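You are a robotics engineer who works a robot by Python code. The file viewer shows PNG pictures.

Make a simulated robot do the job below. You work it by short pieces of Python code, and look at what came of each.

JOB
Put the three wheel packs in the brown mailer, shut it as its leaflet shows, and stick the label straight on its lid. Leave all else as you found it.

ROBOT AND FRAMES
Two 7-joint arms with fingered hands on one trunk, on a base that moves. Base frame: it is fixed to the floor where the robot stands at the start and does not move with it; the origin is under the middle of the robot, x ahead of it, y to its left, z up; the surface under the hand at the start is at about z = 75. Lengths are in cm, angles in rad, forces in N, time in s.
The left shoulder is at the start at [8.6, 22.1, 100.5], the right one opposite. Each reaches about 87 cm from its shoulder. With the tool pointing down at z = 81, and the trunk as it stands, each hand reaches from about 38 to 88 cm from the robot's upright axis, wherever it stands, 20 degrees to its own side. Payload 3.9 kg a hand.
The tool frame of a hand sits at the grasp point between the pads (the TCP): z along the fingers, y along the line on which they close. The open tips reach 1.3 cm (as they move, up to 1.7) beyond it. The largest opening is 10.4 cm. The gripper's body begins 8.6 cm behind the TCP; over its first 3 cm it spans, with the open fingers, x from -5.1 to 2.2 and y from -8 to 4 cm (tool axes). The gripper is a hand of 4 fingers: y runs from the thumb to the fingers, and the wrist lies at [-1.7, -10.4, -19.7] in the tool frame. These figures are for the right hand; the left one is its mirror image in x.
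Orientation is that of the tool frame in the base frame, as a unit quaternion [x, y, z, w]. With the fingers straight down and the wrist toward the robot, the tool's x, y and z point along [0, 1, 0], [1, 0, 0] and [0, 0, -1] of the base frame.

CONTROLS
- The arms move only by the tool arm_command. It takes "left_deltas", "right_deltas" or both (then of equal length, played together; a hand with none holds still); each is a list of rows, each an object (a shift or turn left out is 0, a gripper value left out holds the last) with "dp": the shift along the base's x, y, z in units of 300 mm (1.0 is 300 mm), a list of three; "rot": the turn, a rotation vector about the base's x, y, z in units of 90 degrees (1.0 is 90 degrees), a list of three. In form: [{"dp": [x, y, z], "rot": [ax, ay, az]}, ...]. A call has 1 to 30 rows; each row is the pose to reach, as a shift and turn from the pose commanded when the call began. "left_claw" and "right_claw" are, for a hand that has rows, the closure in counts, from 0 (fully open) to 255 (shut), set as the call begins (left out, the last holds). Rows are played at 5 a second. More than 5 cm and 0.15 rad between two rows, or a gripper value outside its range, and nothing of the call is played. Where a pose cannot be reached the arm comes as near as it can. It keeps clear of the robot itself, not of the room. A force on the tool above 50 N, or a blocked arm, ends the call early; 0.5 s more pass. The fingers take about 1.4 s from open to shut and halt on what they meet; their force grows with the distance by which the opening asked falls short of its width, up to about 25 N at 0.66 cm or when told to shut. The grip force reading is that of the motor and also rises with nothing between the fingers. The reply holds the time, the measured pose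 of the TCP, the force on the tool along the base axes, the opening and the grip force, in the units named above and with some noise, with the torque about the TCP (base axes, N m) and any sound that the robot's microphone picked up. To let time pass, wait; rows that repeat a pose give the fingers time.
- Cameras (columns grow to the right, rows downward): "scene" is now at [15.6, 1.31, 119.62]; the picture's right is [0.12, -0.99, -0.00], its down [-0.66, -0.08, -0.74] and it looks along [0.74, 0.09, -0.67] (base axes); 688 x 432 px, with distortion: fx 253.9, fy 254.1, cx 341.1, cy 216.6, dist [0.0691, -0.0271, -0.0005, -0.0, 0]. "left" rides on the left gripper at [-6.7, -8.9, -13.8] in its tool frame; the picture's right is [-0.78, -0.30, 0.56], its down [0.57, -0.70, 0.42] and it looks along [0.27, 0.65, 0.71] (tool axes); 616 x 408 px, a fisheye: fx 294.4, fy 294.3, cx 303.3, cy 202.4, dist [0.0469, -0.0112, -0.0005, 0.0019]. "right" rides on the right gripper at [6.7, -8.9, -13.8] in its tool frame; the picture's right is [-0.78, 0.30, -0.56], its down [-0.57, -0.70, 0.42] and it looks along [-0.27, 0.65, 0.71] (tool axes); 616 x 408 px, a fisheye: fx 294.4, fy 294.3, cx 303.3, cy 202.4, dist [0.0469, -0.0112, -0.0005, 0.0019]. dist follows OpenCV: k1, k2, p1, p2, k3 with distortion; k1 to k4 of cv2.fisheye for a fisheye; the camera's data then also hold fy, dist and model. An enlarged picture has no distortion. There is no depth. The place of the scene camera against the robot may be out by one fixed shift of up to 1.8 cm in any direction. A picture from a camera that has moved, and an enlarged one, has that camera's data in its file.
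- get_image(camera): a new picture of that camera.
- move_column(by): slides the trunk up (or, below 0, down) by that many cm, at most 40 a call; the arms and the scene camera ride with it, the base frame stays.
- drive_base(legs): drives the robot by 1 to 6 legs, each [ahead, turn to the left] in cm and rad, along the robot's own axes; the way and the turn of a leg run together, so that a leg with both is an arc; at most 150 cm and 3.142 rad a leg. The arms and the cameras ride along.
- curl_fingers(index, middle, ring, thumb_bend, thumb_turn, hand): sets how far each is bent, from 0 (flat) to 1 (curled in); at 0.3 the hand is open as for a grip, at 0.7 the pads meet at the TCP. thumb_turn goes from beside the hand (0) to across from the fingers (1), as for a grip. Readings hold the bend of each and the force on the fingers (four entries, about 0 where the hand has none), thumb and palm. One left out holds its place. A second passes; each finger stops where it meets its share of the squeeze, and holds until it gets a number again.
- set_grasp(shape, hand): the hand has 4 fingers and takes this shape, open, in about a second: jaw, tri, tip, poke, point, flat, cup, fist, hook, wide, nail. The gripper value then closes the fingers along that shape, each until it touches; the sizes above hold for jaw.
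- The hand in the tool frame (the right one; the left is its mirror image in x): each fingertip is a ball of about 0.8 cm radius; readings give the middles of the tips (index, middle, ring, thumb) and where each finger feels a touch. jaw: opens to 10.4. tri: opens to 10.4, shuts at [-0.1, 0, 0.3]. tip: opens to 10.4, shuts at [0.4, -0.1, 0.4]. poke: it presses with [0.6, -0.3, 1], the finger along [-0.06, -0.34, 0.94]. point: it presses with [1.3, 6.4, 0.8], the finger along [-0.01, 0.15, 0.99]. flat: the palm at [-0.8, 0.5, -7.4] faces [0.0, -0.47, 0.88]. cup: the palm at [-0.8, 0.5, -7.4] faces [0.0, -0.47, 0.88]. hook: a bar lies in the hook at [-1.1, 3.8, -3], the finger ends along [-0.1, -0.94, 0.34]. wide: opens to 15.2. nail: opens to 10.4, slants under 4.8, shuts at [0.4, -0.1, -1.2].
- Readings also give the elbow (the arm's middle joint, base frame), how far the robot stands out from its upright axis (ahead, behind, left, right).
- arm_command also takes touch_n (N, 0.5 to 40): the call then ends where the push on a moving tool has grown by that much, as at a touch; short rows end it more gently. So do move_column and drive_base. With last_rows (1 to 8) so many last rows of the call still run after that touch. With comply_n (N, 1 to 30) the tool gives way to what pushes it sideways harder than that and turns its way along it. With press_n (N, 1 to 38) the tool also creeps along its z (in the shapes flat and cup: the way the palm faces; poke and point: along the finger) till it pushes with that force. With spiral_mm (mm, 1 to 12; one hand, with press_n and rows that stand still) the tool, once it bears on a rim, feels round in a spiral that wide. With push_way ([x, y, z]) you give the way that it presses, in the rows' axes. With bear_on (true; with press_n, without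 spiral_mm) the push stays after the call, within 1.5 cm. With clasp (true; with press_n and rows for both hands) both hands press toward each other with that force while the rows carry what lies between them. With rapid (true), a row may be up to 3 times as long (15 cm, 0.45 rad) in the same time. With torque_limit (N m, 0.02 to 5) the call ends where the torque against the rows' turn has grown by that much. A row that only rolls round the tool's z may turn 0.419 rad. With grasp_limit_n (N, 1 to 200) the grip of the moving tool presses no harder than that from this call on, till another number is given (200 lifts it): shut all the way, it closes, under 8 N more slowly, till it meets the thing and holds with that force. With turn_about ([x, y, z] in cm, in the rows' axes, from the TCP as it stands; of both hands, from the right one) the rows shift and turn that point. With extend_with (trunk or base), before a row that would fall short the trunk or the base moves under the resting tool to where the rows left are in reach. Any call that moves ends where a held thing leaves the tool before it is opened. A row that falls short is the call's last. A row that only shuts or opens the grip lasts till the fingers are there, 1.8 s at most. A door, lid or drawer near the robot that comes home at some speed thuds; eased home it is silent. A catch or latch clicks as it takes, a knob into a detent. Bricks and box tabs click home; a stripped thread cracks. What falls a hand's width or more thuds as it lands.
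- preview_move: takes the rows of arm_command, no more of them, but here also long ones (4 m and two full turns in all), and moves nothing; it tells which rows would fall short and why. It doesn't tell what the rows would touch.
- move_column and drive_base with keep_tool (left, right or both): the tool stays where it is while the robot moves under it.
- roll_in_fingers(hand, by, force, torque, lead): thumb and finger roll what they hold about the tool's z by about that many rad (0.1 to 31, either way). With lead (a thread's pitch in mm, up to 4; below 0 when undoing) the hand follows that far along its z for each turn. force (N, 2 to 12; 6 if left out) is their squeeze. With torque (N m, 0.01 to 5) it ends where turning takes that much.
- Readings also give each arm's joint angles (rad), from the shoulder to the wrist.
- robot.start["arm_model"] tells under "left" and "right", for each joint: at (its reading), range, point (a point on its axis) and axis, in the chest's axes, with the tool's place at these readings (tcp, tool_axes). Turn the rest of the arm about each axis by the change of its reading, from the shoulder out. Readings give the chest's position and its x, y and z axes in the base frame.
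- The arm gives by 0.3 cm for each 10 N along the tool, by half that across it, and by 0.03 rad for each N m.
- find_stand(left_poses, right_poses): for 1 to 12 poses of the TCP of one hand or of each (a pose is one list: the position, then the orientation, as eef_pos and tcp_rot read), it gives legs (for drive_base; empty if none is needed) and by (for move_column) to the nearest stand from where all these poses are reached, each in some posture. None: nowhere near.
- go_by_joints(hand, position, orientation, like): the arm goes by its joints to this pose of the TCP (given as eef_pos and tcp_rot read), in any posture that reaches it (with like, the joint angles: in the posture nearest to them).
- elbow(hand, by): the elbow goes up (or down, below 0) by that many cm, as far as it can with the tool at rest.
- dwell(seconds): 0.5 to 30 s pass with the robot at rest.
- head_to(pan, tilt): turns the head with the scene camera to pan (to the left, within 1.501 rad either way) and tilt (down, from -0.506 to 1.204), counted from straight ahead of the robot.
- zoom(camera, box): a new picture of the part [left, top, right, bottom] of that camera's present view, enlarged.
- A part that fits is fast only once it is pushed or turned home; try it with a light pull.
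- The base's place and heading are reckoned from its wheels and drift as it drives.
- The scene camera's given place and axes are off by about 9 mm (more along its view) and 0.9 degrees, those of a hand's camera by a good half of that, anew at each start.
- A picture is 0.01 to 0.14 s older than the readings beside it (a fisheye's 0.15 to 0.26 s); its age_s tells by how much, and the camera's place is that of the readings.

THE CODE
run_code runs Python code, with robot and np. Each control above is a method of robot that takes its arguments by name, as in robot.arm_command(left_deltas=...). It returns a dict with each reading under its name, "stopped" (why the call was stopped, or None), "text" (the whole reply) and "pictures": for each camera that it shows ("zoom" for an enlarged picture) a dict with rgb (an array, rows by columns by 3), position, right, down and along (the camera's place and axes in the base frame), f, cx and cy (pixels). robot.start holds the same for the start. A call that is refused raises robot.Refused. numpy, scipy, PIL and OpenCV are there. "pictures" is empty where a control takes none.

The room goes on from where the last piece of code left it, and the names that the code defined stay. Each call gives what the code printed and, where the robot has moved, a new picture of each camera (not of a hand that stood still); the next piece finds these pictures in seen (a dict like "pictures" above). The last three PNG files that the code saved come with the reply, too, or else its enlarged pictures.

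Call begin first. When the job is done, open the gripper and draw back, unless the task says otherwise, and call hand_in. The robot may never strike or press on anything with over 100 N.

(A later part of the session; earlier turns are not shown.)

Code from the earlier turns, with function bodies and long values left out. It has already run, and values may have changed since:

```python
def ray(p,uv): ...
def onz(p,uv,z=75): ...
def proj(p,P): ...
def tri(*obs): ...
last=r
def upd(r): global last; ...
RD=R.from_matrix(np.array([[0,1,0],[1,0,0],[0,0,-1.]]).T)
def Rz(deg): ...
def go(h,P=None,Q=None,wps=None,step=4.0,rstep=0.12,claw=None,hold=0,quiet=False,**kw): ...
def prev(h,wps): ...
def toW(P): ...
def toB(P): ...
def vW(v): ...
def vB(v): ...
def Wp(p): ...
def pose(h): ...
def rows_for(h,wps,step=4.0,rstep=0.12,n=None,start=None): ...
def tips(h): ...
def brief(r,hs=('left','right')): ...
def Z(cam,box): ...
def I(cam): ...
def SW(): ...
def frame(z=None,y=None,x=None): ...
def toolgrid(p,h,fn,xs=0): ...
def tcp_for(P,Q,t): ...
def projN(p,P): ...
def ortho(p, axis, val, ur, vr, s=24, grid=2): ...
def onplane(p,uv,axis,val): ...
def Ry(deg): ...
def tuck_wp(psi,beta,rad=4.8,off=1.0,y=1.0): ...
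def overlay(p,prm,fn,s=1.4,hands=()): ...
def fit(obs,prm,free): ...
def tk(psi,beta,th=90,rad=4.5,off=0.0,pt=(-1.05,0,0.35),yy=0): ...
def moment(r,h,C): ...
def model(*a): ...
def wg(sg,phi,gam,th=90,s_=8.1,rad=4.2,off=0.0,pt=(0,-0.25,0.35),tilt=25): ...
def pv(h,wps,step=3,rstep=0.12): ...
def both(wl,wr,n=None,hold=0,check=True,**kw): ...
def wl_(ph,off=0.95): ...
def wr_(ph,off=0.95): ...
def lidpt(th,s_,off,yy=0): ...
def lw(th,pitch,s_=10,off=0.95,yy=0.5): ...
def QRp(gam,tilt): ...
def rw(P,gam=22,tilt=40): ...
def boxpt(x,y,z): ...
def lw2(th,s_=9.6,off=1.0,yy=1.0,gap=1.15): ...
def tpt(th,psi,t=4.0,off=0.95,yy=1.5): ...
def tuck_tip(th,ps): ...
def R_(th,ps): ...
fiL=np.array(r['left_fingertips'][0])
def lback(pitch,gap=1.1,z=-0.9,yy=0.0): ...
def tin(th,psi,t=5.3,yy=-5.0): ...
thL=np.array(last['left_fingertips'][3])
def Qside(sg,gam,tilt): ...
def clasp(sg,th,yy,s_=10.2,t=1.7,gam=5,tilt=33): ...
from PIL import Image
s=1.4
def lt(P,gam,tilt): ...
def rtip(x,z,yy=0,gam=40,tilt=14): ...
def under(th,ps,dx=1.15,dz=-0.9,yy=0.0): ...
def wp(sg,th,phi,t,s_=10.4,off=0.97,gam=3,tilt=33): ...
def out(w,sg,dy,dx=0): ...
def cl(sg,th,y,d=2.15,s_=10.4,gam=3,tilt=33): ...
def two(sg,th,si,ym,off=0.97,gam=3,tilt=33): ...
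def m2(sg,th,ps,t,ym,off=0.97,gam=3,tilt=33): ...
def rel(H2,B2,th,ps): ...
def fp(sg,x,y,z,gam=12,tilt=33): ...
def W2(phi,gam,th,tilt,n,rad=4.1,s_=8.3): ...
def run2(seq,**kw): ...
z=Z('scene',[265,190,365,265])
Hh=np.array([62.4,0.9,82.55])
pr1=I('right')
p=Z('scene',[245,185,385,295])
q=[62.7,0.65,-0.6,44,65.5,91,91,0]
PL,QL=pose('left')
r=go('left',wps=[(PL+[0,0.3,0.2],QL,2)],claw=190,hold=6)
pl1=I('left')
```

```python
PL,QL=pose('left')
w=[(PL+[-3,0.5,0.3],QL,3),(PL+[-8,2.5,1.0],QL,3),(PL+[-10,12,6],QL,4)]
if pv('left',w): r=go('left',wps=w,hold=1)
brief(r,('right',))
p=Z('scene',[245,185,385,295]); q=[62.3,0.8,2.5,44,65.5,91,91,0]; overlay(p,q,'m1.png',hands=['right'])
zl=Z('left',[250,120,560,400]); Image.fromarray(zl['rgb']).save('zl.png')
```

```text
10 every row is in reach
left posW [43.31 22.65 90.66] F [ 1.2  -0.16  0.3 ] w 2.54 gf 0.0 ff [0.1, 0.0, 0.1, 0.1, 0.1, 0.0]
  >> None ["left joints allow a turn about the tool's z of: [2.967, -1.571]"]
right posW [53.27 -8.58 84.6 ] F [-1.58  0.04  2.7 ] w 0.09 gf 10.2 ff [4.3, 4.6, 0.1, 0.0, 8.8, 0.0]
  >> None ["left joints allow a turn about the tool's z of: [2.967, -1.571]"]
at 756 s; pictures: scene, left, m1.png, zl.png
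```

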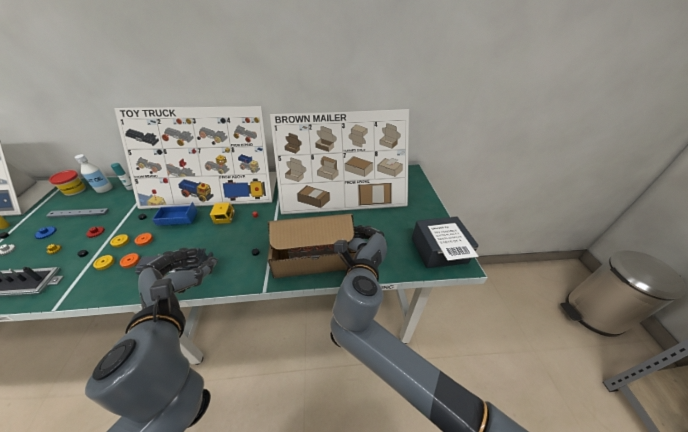

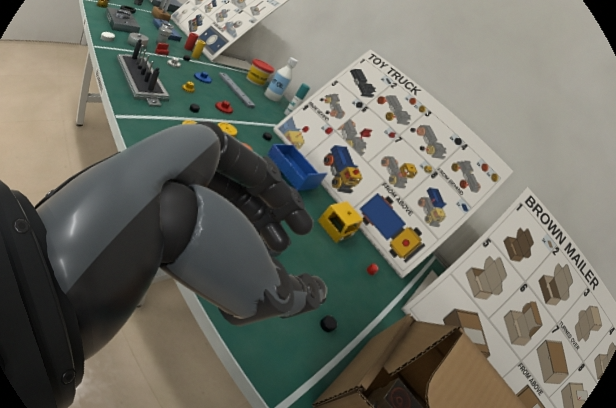

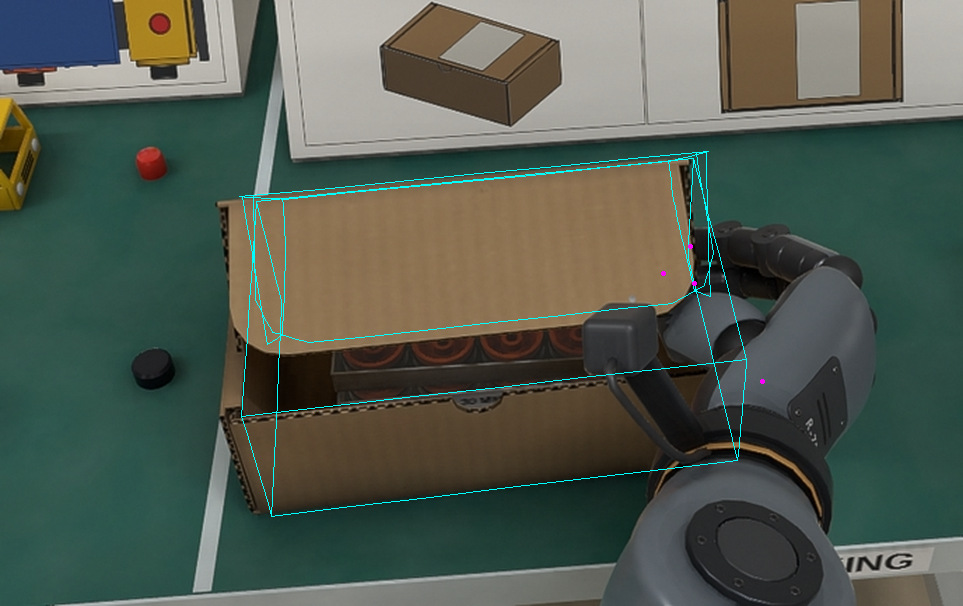

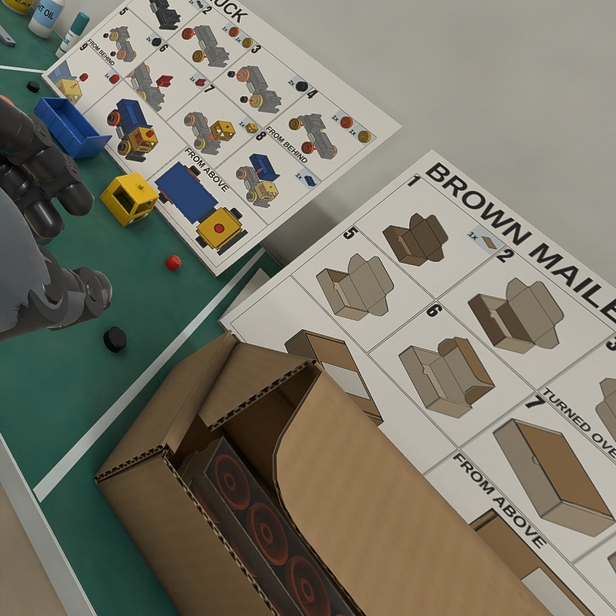

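```python
obs={'FLt':(221/s,417/s),'FLb':(253/s,513/s),'CL':(219/s,204/s),'CR':(693/s,158/s),'EL':(284/s,354/s)}
p30=fit([(p,obs)],q,[0,1,2,3,4]); overlay(p,p30,'m1.png',hands=['right'])
Hh=np.array([p30[0]-0.4,p30[1]+0.2,82.55]); BY=p30[2]+0.6
print(thL,fiL)
PL,QL=pose('left')
r=go('left',wps=[(PL+[2,0,8],QL)],quiet=True)
r=upd(robot.set_grasp(shape='jaw',hand='left')); print(last['left_fingertips'])
for th in (43,37,30,22,10,0):
    P,Q=lw2(th); print(th,P,np.round(Q.apply([0,0,1]),2), np.round(Rz(-BY).apply(P+Q.apply(fiL)-Hh),2), np.round(P+Q.apply([1.7,-10.4,-19.7]),1))
P,Q=lw2(43)
pv('left',[(P+[-2,6,9],Q),(P+[1,0,4],Q),(P,Q)],step=4,rstep=0.14)
```

```text
fit [62.34, 1.56, 1.91, 42.76, 66.7, 91, 91, 0] rms 0.12
[ 0.03 -5.97  0.09] [-1.14  5.85  0.28]
[[-1.21, 5.72, 0.25], [1.13, 5.9, 0.4], [3.38, 5.05, 0.29], [-0.03, -5.9, 0.26]]
43 [59.85  2.64 85.67] [-0.71 -0.03 -0.71] [ 1.88 -0.17 -1.21] [ 66.3   4.6 107. ]
37 [59.12  2.61 84.97] [-0.71 -0.03 -0.71] [ 1.16 -0.17 -1.92] [ 65.6   4.6 106.3]
30 [58.73  2.59 84.47] [-0.64 -0.03 -0.77] [ 1.15 -0.17 -2.04] [ 63.3   4.5 106.3]
22 [58.37  2.57 83.8 ] [-0.56 -0.02 -0.83] [ 1.15 -0.17 -2.27] [ 60.7   4.4 105.9]
10 [57.97  2.56 82.56] [-0.46 -0.02 -0.89] [ 1.15 -0.17 -2.91] [ 57.6   4.2 104.8]
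0 [57.81  2.55 81.24] [-0.4  -0.02 -0.92] [ 1.15 -0.17 -3.92] [ 56.1   4.2 103.5]
20 left hand would fall short: row 17, 18, 19, 20 (row 17: the arm is stretched; short by 0.9 cm and 0.0 rad; no clear posture reaches the last pose from here; it does with the base 10.0 cm ahead and 0.0 to the left; it does with the tool turned by [-0.14, -0.506, 0.0] rad about the base axes; with extend_with the robot looks for a place from which the rows are in reach)
at 758 s; pictures: scene, left, m1.png
```

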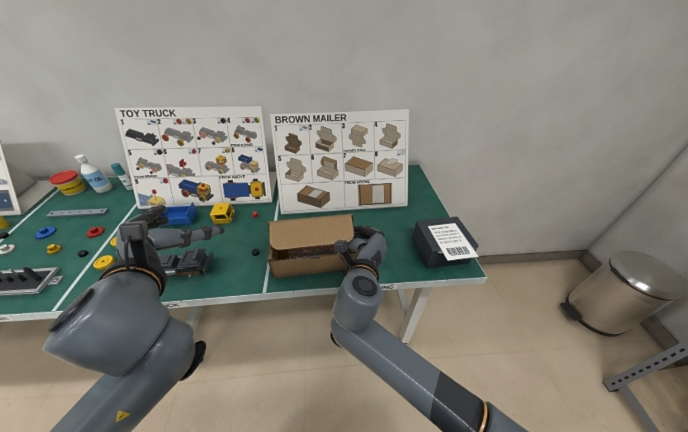

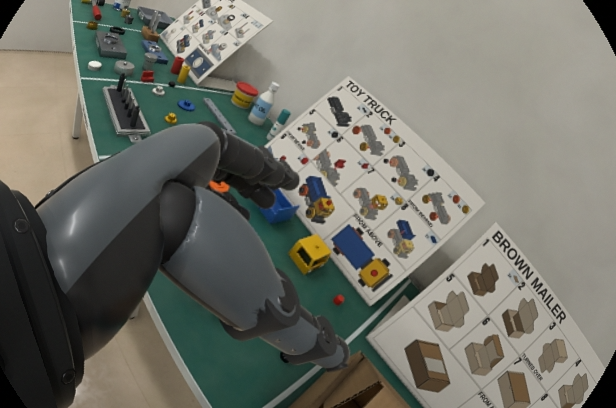

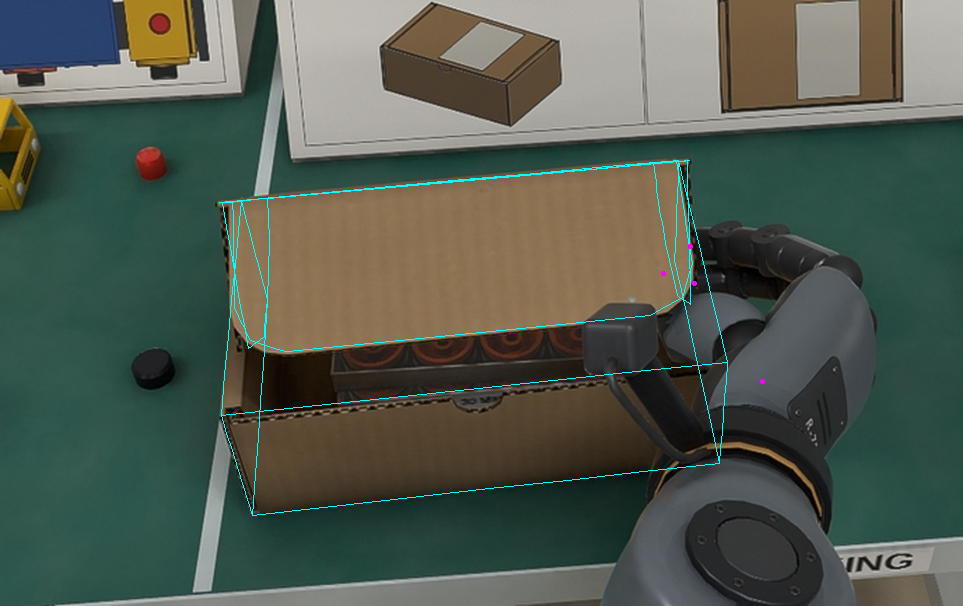

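```python
P0=pose('right')[0]
r=upd(robot.drive_base(legs=[[6.0,0.0]],keep_tool='both')); brief(r); print(r['robot x, y, heading'], pose('right')[0]-P0)
P,Q=lw2(43)
pv('left',[(P+[-4,6,9],Q),(P+[0.5,0,4],Q),(P,Q)],step=4,rstep=0.14)
p=Z('scene',[235,205,395,330]); overlay(p,p30,'m1.png',hands=['right'])
```

```text
left posW [45.27 22.6  98.84] F [0.09 1.07 0.6 ] w 9.64 gf 0.0 ff [0.1, 0.0, 0.1, 0.1, 0.0, 0.1]
right posW [53.25 -8.59 84.58] F [ 1.21 -0.88  2.8 ] w 0.08 gf 10.1 ff [4.1, 4.5, 0.1, 0.0, 8.4, 0.0]
  >> None ['cut short: leg 1']
[3.21, 8.92, -0.297] [-0.03 -0.02 -0.01]
20 left hand would fall short: row 18, 19, 20 (row 18: the arm is stretched; short by 0.8 cm and 0.0 rad; the last pose is in reach with the trunk moved by -5.0 cm; with extend_with the robot looks for a place from which the rows are in reach)
at 763 s; pictures: scene, m1.png
```

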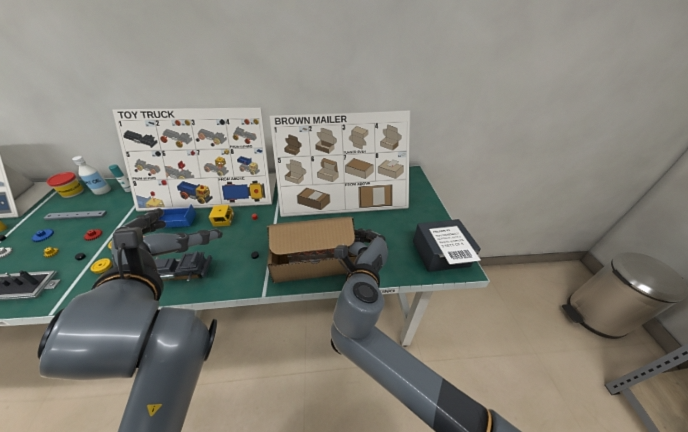

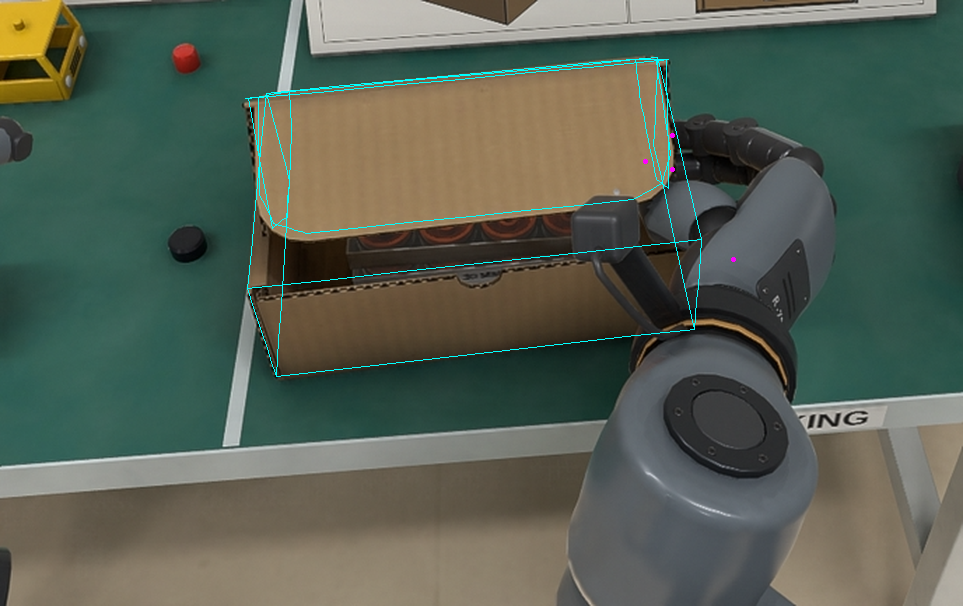

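```python
Q1=Rz(BY)*Ry(25)*RD; P1=P+[-5,9,12]
if pv('left',[(P1,Q1)],step=4,rstep=0.13): r=go('left',wps=[(P1,Q1)],step=4,rstep=0.13,hold=1)
P0=pose('right')[0]
r=upd(robot.drive_base(legs=[[5.0,0.0]],keep_tool='both')); brief(r); print(r['robot x, y, heading'], pose('right')[0]-P0)
pv('left',[(P+[0.5,0,4],Q),(P,Q)],step=3,rstep=0.12)
p=Z('scene',[235,215,395,340]); overlay(p,p30,'m1.png',hands=['right'])
```

```text
14 every row is in reach
left posW [54.87 11.75 97.65] F [ 0.12 -0.07  0.8 ] w 9.64 gf 0.1 ff [0.1, 0.1, 0.0, 0.0, 0.0, 0.0]
  >> None ["left joints allow a turn about the tool's z of: [1.92, -1.571]"]
left posW [54.82 11.76 97.66] F [ 0.68  0.52 -0.1 ] w 9.64 gf 0.2 ff [0.0, 0.0, 0.0, 0.1, 0.0, 0.0]
right posW [53.27 -8.66 84.54] F [-0.46 -0.87  0.9 ] w 0.03 gf 10.0 ff [3.4, 5.2, 0.0, 0.0, 8.6, 0.0]
[8.07, 7.77, -0.293] [ 0.04 -0.06 -0.06]
7 every row is in reach
at 771 s; pictures: scene, left, m1.png
```

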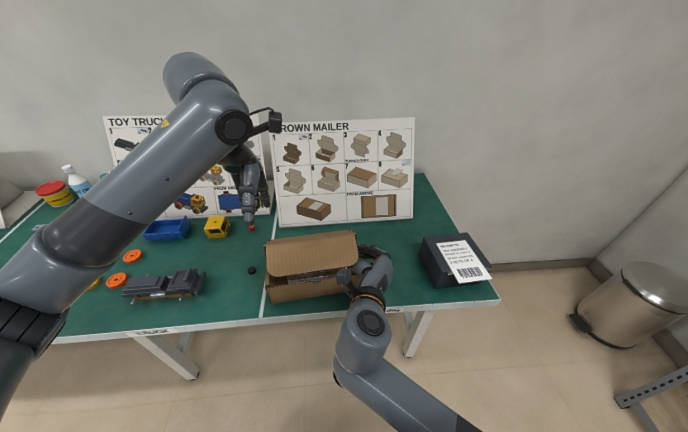

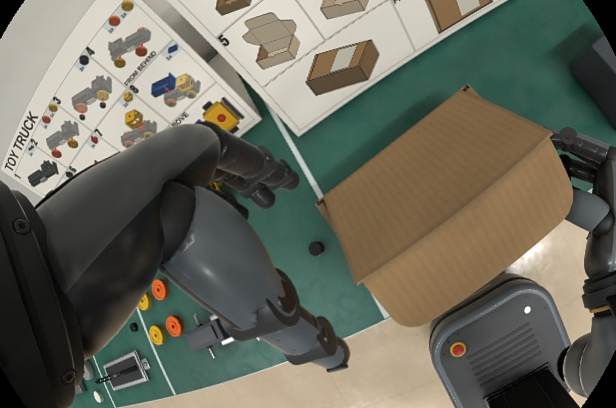

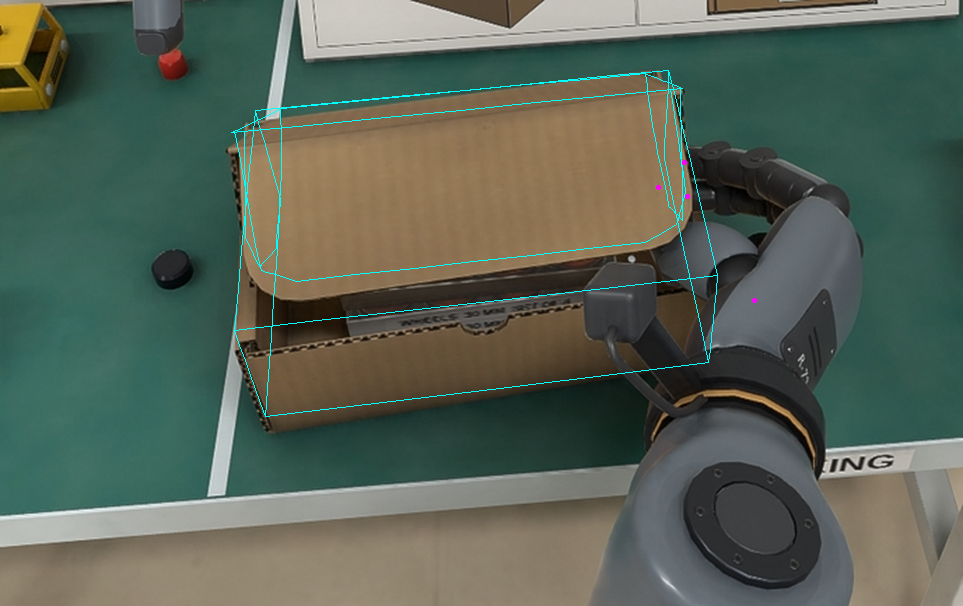

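```python
obs={'FLt':(235/s,356/s),'FLb':(269/s,433/s),'CL':(227/s,149/s),'CR':(684/s,90/s),'EL':(292/s,301/s)}
pl1=I('left')
p31=fit([(p,obs),(pl1,{'RRt':(467,85),'CL':(356,284),'CR':(552,134),'RLt':(317,204)})],[61.5,1.5,4,43,66.7,91,91,0],[0,1,2,3,4])
p31s=fit([(p,obs)],p31,[0,1,2,3,4])
overlay(p,p31s,'m1.png',hands=['right']); overlay(pl1,p31s,'m3.png',hands=['right'])
```

```text
fit [61.9, 2.19, 4.75, 42.44, 63.77, 91, 91, 0] rms 0.26
fit [61.58, 1.94, 3.99, 43.29, 64.51, 91, 91, 0] rms 0.19
at 773 s; pictures: m1.png, m3.png
```

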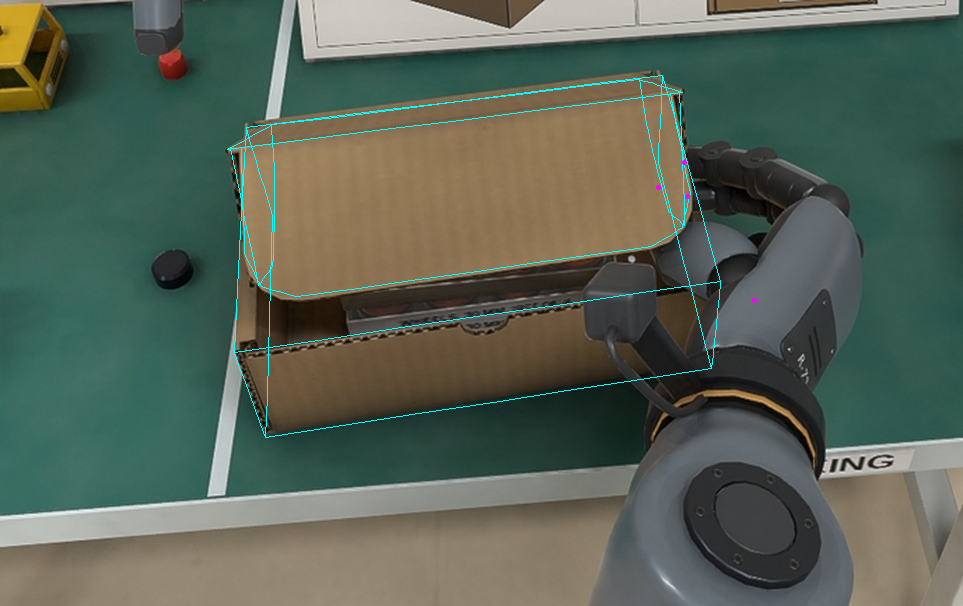

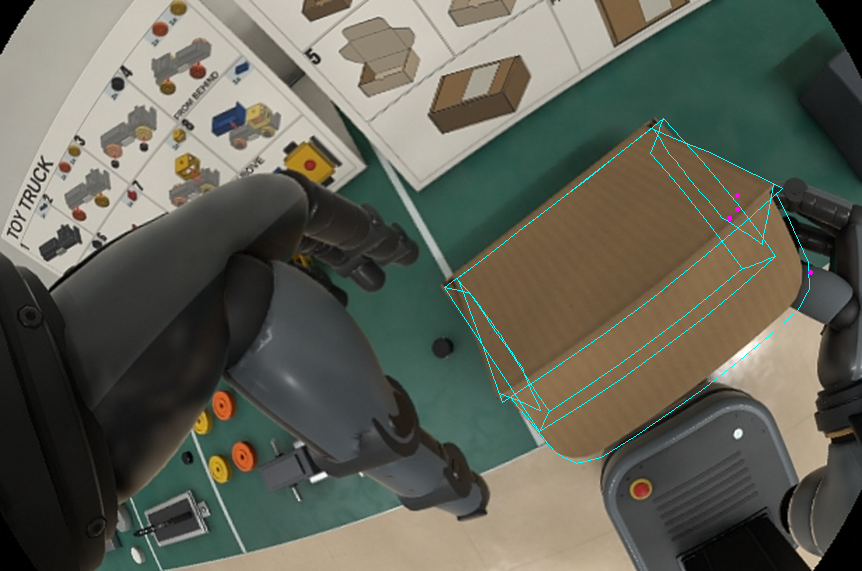

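```python
Hh=np.array([61.5,2.2,82.55]); BY=4.6
thL=np.array(last['left_fingertips'][3]); fiL=np.array(last['left_fingertips'][1])
P,Q=lw(43,45,9.6,1.0,0.0)
w=[(P+[1.0,0,5],Q),(P+[0.3,0,0.9],Q)]
if pv('left',w): r=go('left',wps=w,step=3,hold=1,quiet=True)
for dz in (0.5,0.2,-0.1,-0.4,-0.7):
    r=go('left',wps=[(P+[0,0,dz],Q,1)],hold=1,quiet=True); f=last['left_finger forces']; print(dz,f,np.round(Rz(-BY).apply(tips('left')[3]-Hh),2))
    if f[4]>0.6: break
print(np.round(Rz(-BY).apply(tips('left')-Hh),2))
pl1=I('left'); overlay(pl1,p31s,'m3.png',hands=['left'])
```

```text
7 every row is in reach
0.5 [0.1, 0.0, 0.0, 0.1, 0.0, 0.0] [-6.43 -0.01  7.77]
0.2 [0.0, 0.0, 0.0, 0.1, 0.0, 0.1] [-6.26  0.07  7.62]
-0.1 [0.0, 0.1, 0.1, 0.1, 0.0, 0.1] [-6.29 -0.01  7.15]
-0.4 [0.0, 0.1, 0.0, 0.0, 0.8, 0.0] [-6.4  -0.16  7.08]
[[ 2.04 -1.49 -1.54]
 [ 2.15  0.89 -1.69]
 [ 2.29  3.29 -1.44]
 [-6.4  -0.16  7.08]]
at 781 s; pictures: scene, left, m3.png
```

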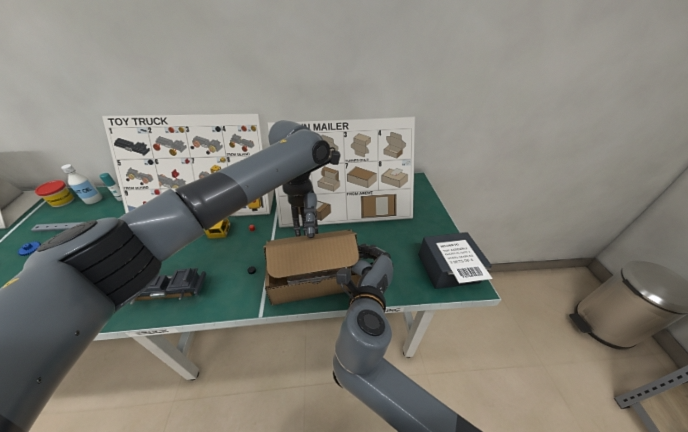

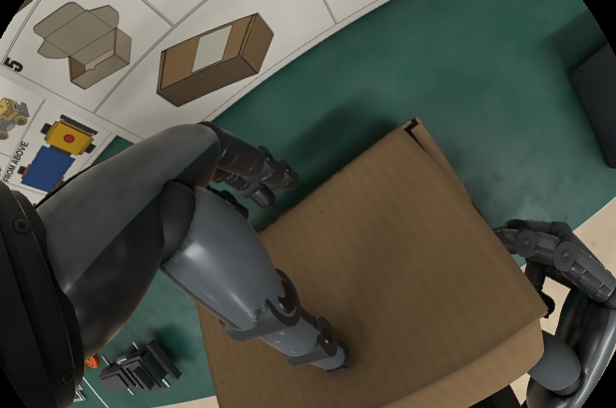

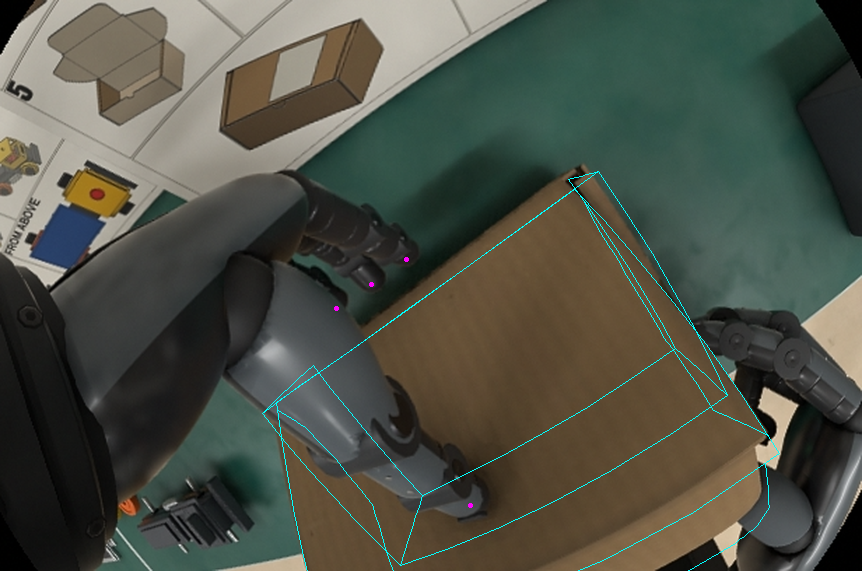

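```python
PR,QR=pose('right')
r=go('right',wps=[(PR+[0,-0.3,0.2],QR,2)],claw=190,hold=6)
PR,QR=pose('right')
w=[(PR+[-3,-0.5,0.3],QR,3),(PR+[-8,-2.5,1.0],QR,3),(PR+[-10,-7,5],QR,3)]
if pv('right',w): r=go('right',wps=w,hold=1)
brief(r,('left',)); print(np.round(Rz(-BY).apply(tips('left')-Hh),2))
p=Z('scene',[235,215,395,340]); overlay(p,p31s,'m1.png',hands=['left'])
pl1=I('left'); overlay(pl1,p31s,'m3.png',hands=['left'])
```

```text
right posW [53.24 -8.92 84.8 ] F [-0.29 -0.09 -0.2 ] w 2.88 gf 0.0 ff [0.0, 0.0, 0.1, 0.1, 0.5, 0.1]
  >> None ["right joints allow a turn about the tool's z of: [1.047, -5.061]"]
9 every row is in reach
right posW [ 43.35 -15.84  89.8 ] F [-0.03  0.1  -0.9 ] w 2.8 gf 0.0 ff [0.0, 0.1, 0.1, 0.0, 0.0, 0.0]
  >> None ["right joints allow a turn about the tool's z of: [0.349, -3.142]"]
left posW [59.53  1.84 85.33] F [ 0.12 -0.38  2.1 ] w 9.36 gf 0.1 ff [0.0, 0.1, 0.0, 0.1, 1.2, 0.1]
  >> None ["right joints allow a turn about the tool's z of: [0.349, -3.142]"]
[[ 2.03 -1.48 -1.58]
 [ 2.14  0.9  -1.73]
 [ 2.28  3.29 -1.47]
 [-6.16 -0.25  6.59]]
at 789 s; pictures: scene, right, m1.png, m3.png
```

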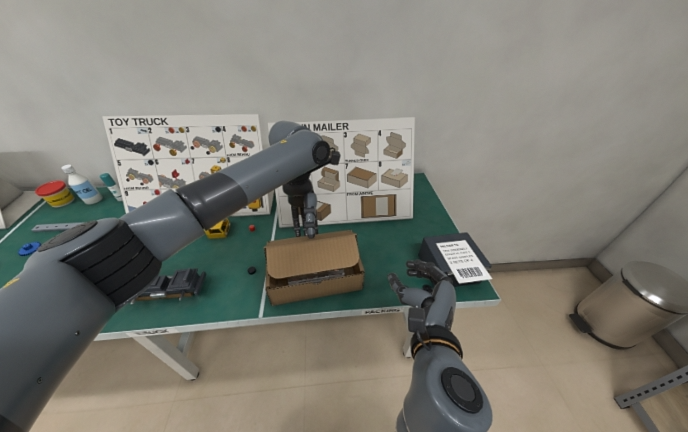

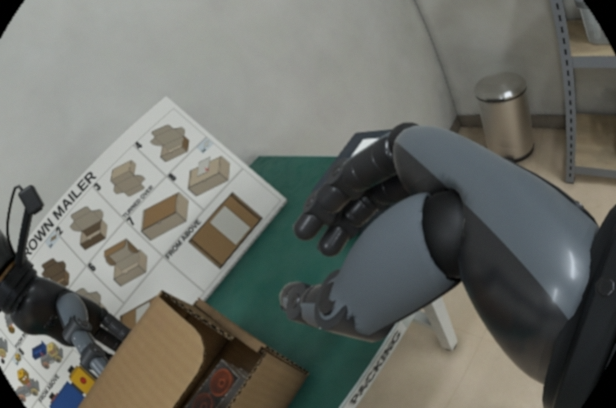

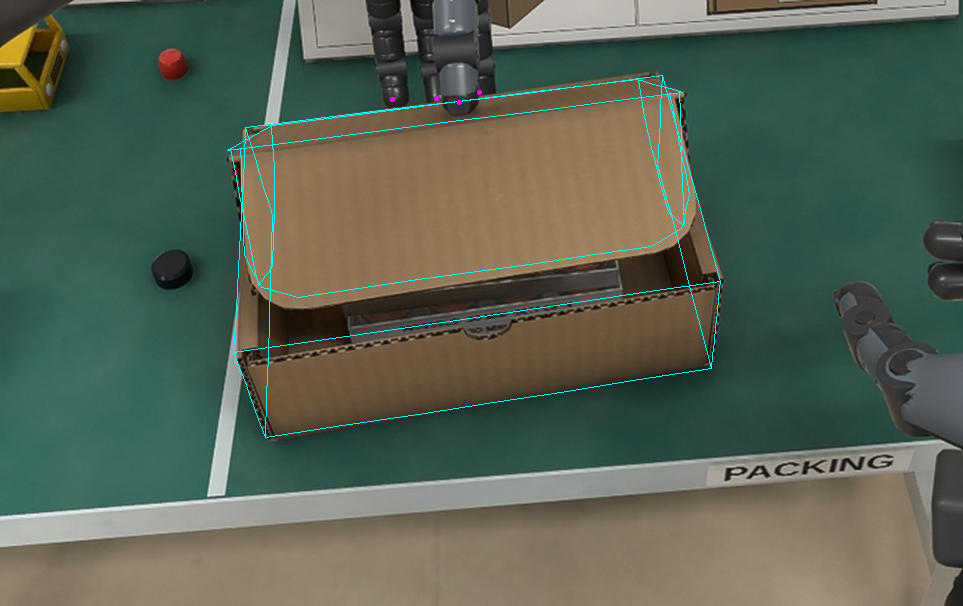

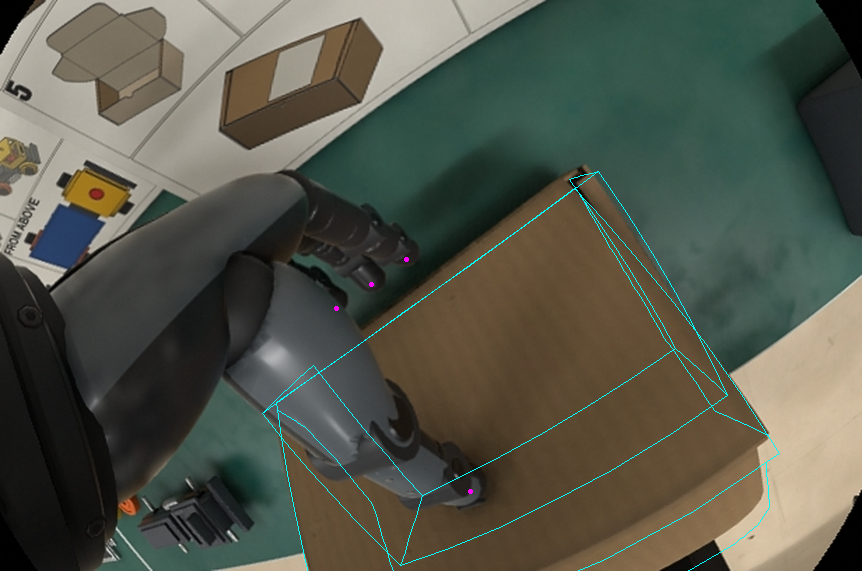

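```python
PL,QL=pose('left')
r=go('left',wps=[(PL+Rz(BY).apply([-0.75,0,-0.8]),QL,5)],hold=1); print(np.round(Rz(-BY).apply(tips('left')-Hh),2))
r=upd(robot.set_grasp(shape='point',hand='right')); tR=np.array(last['right_fingertips'][0]); print(tR)
w=[rw(tpt(36,66,7,5,-6),32,40),rw(tpt(36,66,5.0,2.2,0.3),32,40)]
w2=[rw(tpt(36,a,t,1.0,0.3),32,40) for a,t in [(80,4.8),(105,4.4)]]+[rw(tpt(24,105,4.3,1.0,0.3),32,40)]
if pv('right',w+w2): r=go('right',wps=w,step=3,hold=1)
p=Z('scene',[235,215,395,340]); q=list(p31s); q[3]=36; q[4]=66; overlay(p,q,'m1.png',hands=['left','right'])
print(np.round(Rz(-BY).apply(tips('left')-Hh),2),last['left_finger forces'])
```

```text
left posW [58.74  1.92 84.53] F [2.03 0.2  2.2 ] w 9.27 gf 0.0 ff [0.1, 0.0, 0.0, 0.0, 2.1, 0.1]
  >> None ["left joints allow a turn about the tool's z of: [1.222, -0.873]"]
[[ 1.23 -1.34 -2.4 ]
 [ 1.34  1.04 -2.54]
 [ 1.49  3.43 -2.29]
 [-6.82 -0.06  5.87]]
[ 1.37  6.35 -0.02]
13 right hand would fall short: row 3, 4, 5, 6, 7, 8, 9, 10 (row 3: the arm would meet the robot's body; short by 0.8 cm and 0.035 rad; another posture of the arm reaches the last pose; with extend_with the robot looks for a place from which the rows are in reach)
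[[ 1.23 -1.34 -2.4 ]
 [ 1.34  1.04 -2.54]
 [ 1.49  3.43 -2.29]
 [-6.82 -0.06  5.87]] [0.1, 0.1, 0.1, 0.0, 1.8, 0.0]
at 795 s; pictures: scene, right, left, m1.png
```

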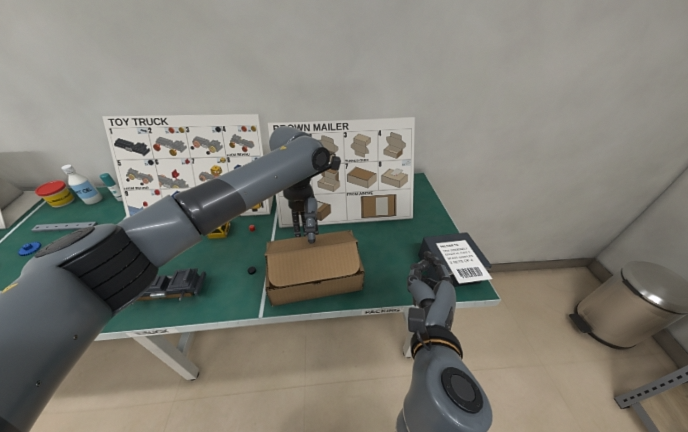

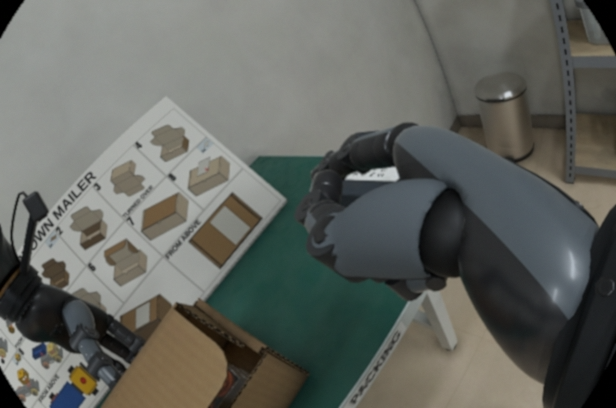

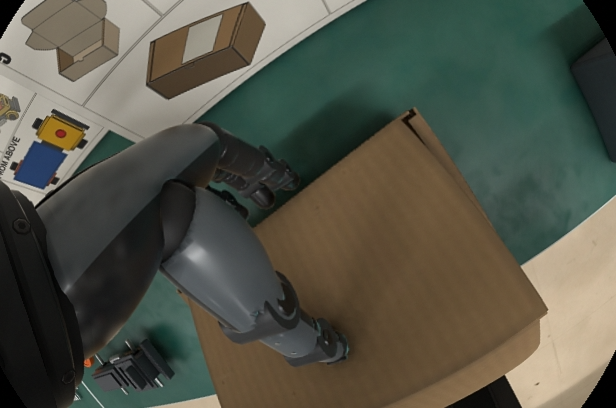

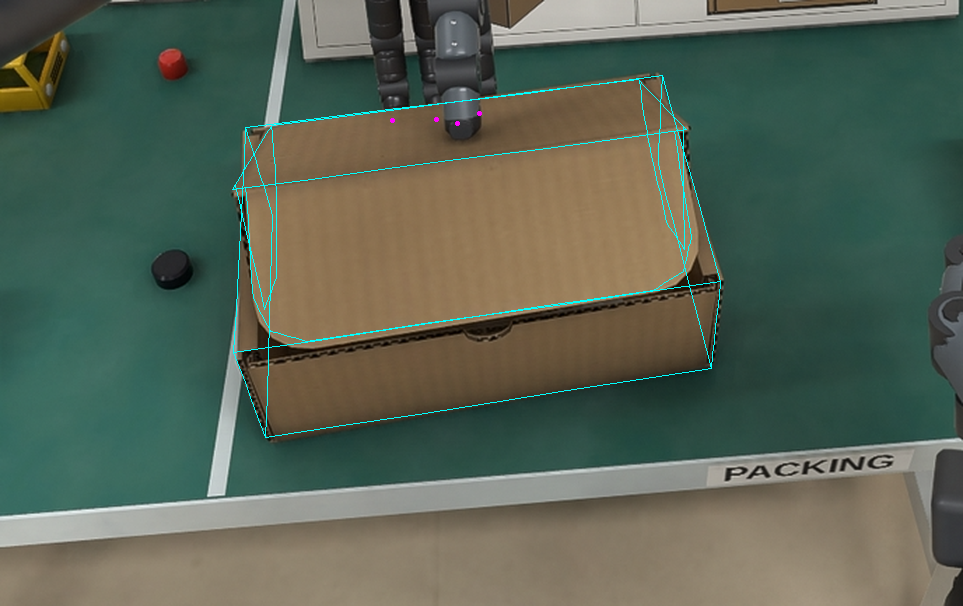

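```python
for gam,tilt in [(22,40),(15,40),(10,35),(22,50),(15,50),(30,55)]:
    w=[rw(tpt(36,66,6,5,-6),gam,tilt),rw(tpt(36,66,5.0,2.2,0.3),gam,tilt)]
    w2=[rw(tpt(36,a,t,1.0,0.3),gam,tilt) for a,t in [(66,5),(80,4.8),(105,4.4)]]+[rw(tpt(24,105,4.3,1.0,0.3),gam,tilt),rw(tpt(24,105,4.0,3.0,-3),gam,tilt)]
    print(gam,tilt,end=' '); pv('right',w+w2)
```

```text
22 40 17 right hand would fall short: row 3, 4, 5, 6, 7, 8, 9, 10, 11, 12 (row 3: joint 4 at its end (1 is at the shoulder); short by 0.8 cm and 0.052 rad; another posture of the arm reaches the last pose; with extend_with the robot looks for a place from which the rows are in reach)
15 40 18 right hand would fall short: row 3, 4, 5, 6, 7, 8, 9, 10, 11, 12, 13, 14 (row 3: joint 4 at its end (1 is at the shoulder); short by 0.5 cm and 0.035 rad; another posture of the arm reaches the last pose; with extend_with the robot looks for a place from which the rows are in reach)
10 35 19 right hand would fall short: row 4, 5, 6, 7, 8, 9, 10, 11, 12, 13 (row 4: joint 4 at its end (1 is at the shoulder); short by 1.1 cm and 0.105 rad; another posture of the arm reaches the last pose; with extend_with the robot looks for a place from which the rows are in reach)
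22 50 18 right hand would fall short: row 3, 4, 5, 6, 7, 8, 9, 10, 11, 12, 13, 14 (row 3: the arm would meet the robot's body; short by 0.8 cm and 0.052 rad; another posture of the arm reaches the last pose; with extend_with the robot looks for a place from which the rows are in reach)
15 50 19 right hand would fall short: row 3, 4, 5, 6, 7, 8, 9, 10, 11, 12, 13, 14, 15, 16 (row 3: joint 4 at its end (1 is at the shoulder); short by 0.6 cm and 0.052 rad; another posture of the arm reaches the last pose; with extend_with the robot looks for a place from which the rows are in reach)
30 55 17 right hand would fall short: row 3, 4, 5, 6, 7, 8, 9, 10, 11, 12, 13 (row 3: the arm would meet the robot's body; short by 1.3 cm and 0.087 rad; another posture of the arm reaches the last pose; with extend_with the robot looks for a place from which the rows are in reach)
at 799 s; pictures: scene
```

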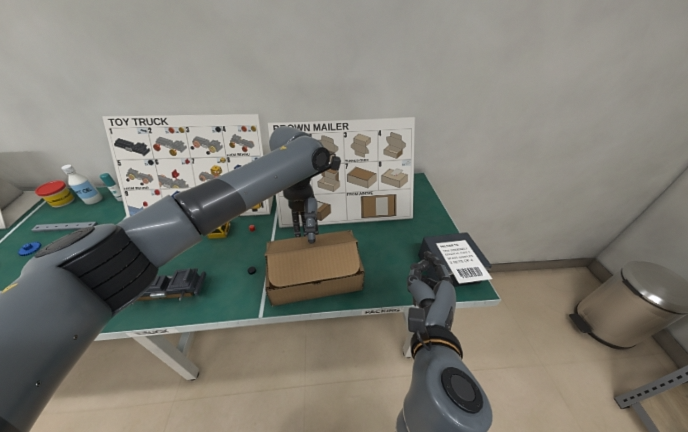

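```python
for gam,tilt in [(32,28),(32,20),(40,25),(40,16),(22,22),(50,25)]:
    w=[rw(tpt(36,66,5,3.5,-4),gam,tilt),rw(tpt(36,66,5.0,2.0,0.3),gam,tilt)]
    w2=[rw(tpt(36,a,t,1.0,0.3),gam,tilt) for a,t in [(66,5),(80,4.8),(105,4.4)]]+[rw(tpt(24,105,4.3,1.0,0.3),gam,tilt),rw(tpt(24,105,4.0,3.0,-3),gam,tilt)]
    print(gam,tilt,end=' '); pv('right',w+w2)
print(last['chest position'],last['right_joint angles'])
```

```text
32 28 14 every row is in reach
32 20 14 every row is in reach
40 25 14 every row is in reach
40 16 14 every row is in reach
22 22 16 every row is in reach
50 25 14 every row is in reach
[8.08, 7.8, 111.89] [-0.349, 0.651, -0.796, 2.417, -1.011, -1.234, 2.642]
at 803 s; pictures: scene
```

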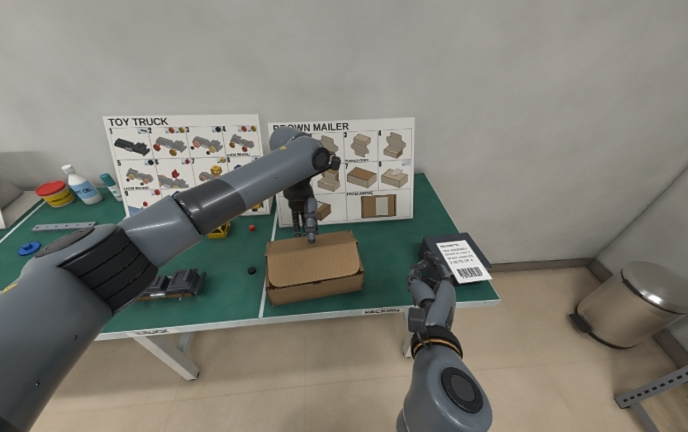

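```python
G,T=40,25
w=[rw(tpt(36,66,5,3.5,-4),G,T),rw(tpt(36,66,5.0,2.0,0.3),G,T)]
r=go('right',wps=w,step=3,hold=1,quiet=True)
w2=[(*rw(tpt(35.5,a,t,1.0,0.3),G,T),3) for a,t in [(66,5),(74,4.9),(82,4.8),(90,4.7)]]
r=go('right',wps=w2,hold=2); brief(r,('left',))
print(np.round(Rz(-BY).apply(tips('left')-Hh),2), np.round(Rz(-BY).apply(tips('right')[0]-Hh),2))
p=Z('scene',[245,220,385,320]); q=list(p31s); q[3]=35.5; q[4]=90; overlay(p,q,'m1.png',hands=['left','right'])
pr1=I('right'); overlay(pr1,q,'m2.png',hands=['left'])
```

```text
right posW [41.66  4.51 85.67] F [-0.16 -0.15 -0.2 ] w 9.6 gf 0.0 ff [1.3, 0.1, 0.0, 0.0, 0.0, 0.1]
  >> None ["right joints allow a turn about the tool's z of: [1.047, -4.712]"]
left posW [58.72  1.94 84.51] F [ 0.87 -0.78 -0.2 ] w 9.2 gf 0.1 ff [0.1, 0.1, 0.0, 0.0, 0.7, 0.0]
  >> None ["right joints allow a turn about the tool's z of: [1.047, -4.712]"]
[[ 1.23 -1.32 -2.4 ]
 [ 1.34  1.06 -2.55]
 [ 1.48  3.45 -2.29]
 [-6.84 -0.05  5.84]] [-14.42   0.33   4.26]
at 811 s; pictures: scene, right, m1.png, m2.png
```

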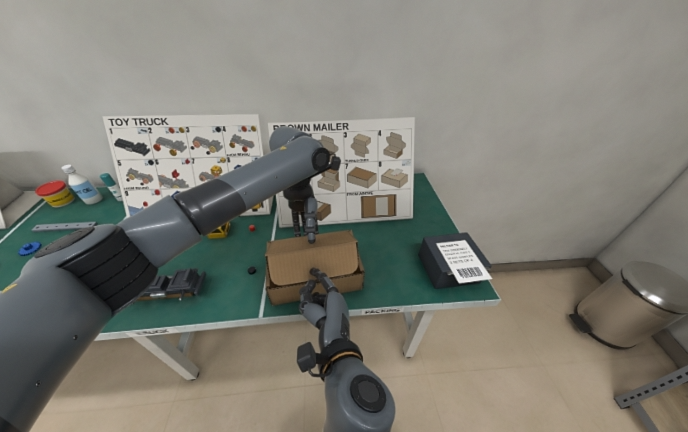

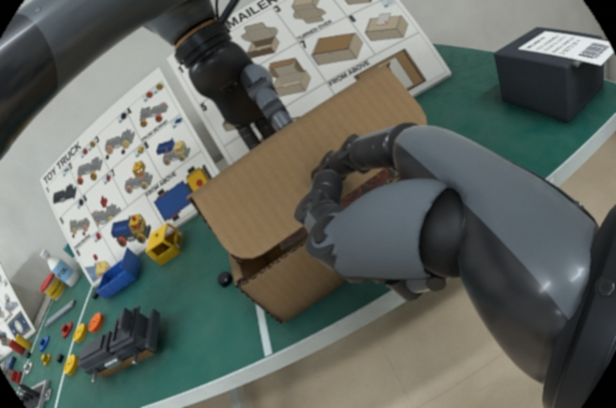

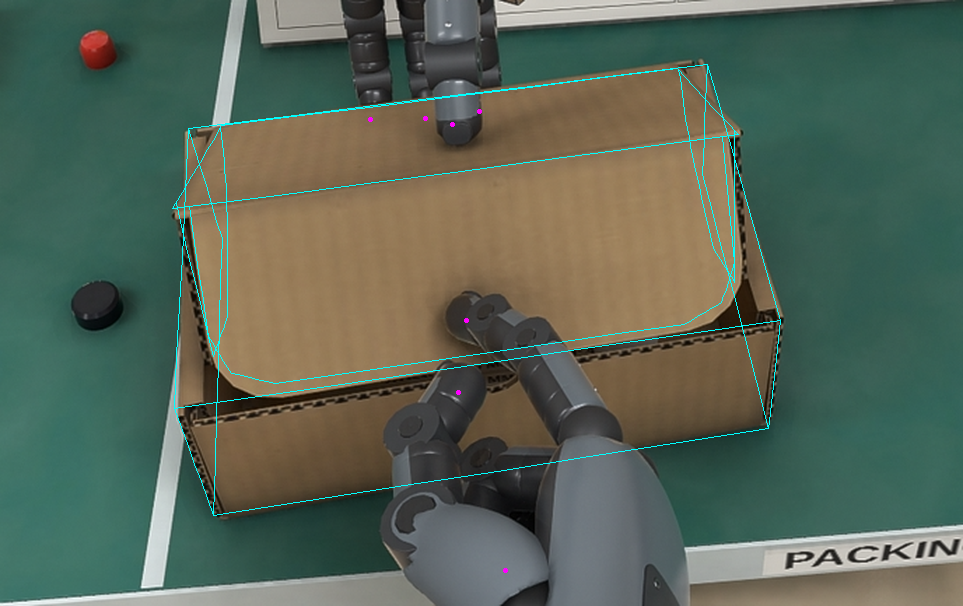

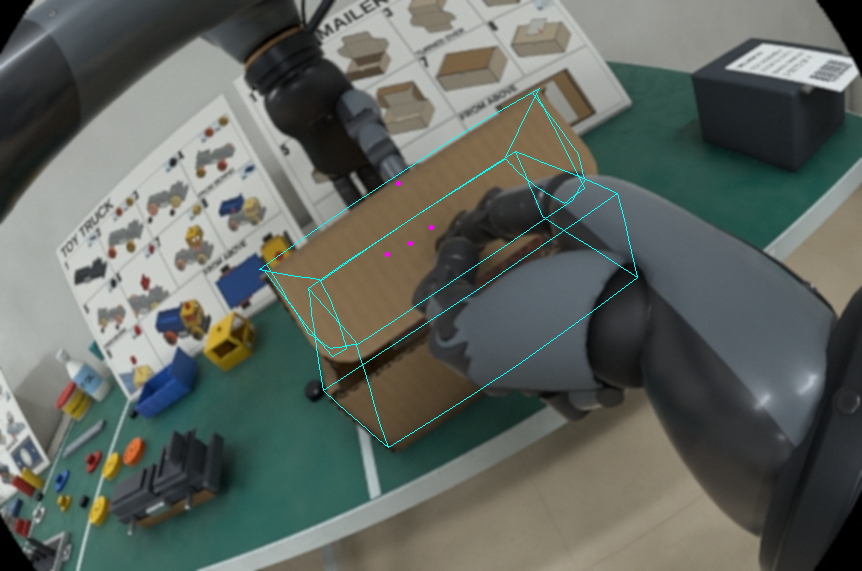

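```python
def st():
    print('L',np.round(Rz(-BY).apply(tips('left')-Hh),2).tolist(),last['left_finger forces'],'R',np.round(Rz(-BY).apply(tips('right')[0]-Hh),2),last['right_finger forces'][0])
w2=[(*rw(tpt(35.5,a,t,1.0,0.3),G,T),3) for a,t in [(97,4.6),(103,4.5)]]
r=go('right',wps=w2,hold=2,quiet=True); st()
p=Z('scene',[245,220,385,320]); q=list(p31s); q[3]=35.5; q[4]=103; overlay(p,q,'m1.png',hands=['left','right'])
zr=Z('right',[170,150,330,310]); overlay(zr,q,'m2.png')
pl1=I('left'); overlay(pl1,q,'m3.png',hands=['left'])
```

```text
L [[1.24, -1.33, -2.39], [1.34, 1.05, -2.54], [1.49, 3.44, -2.28], [-6.81, -0.09, 5.79]] [0.1, 0.2, 0.1, 0.0, 0.9, 0.0] R [-13.43   0.51   3.73] 2.4
at 817 s; pictures: scene, right, m1.png, m2.png, m3.png
```

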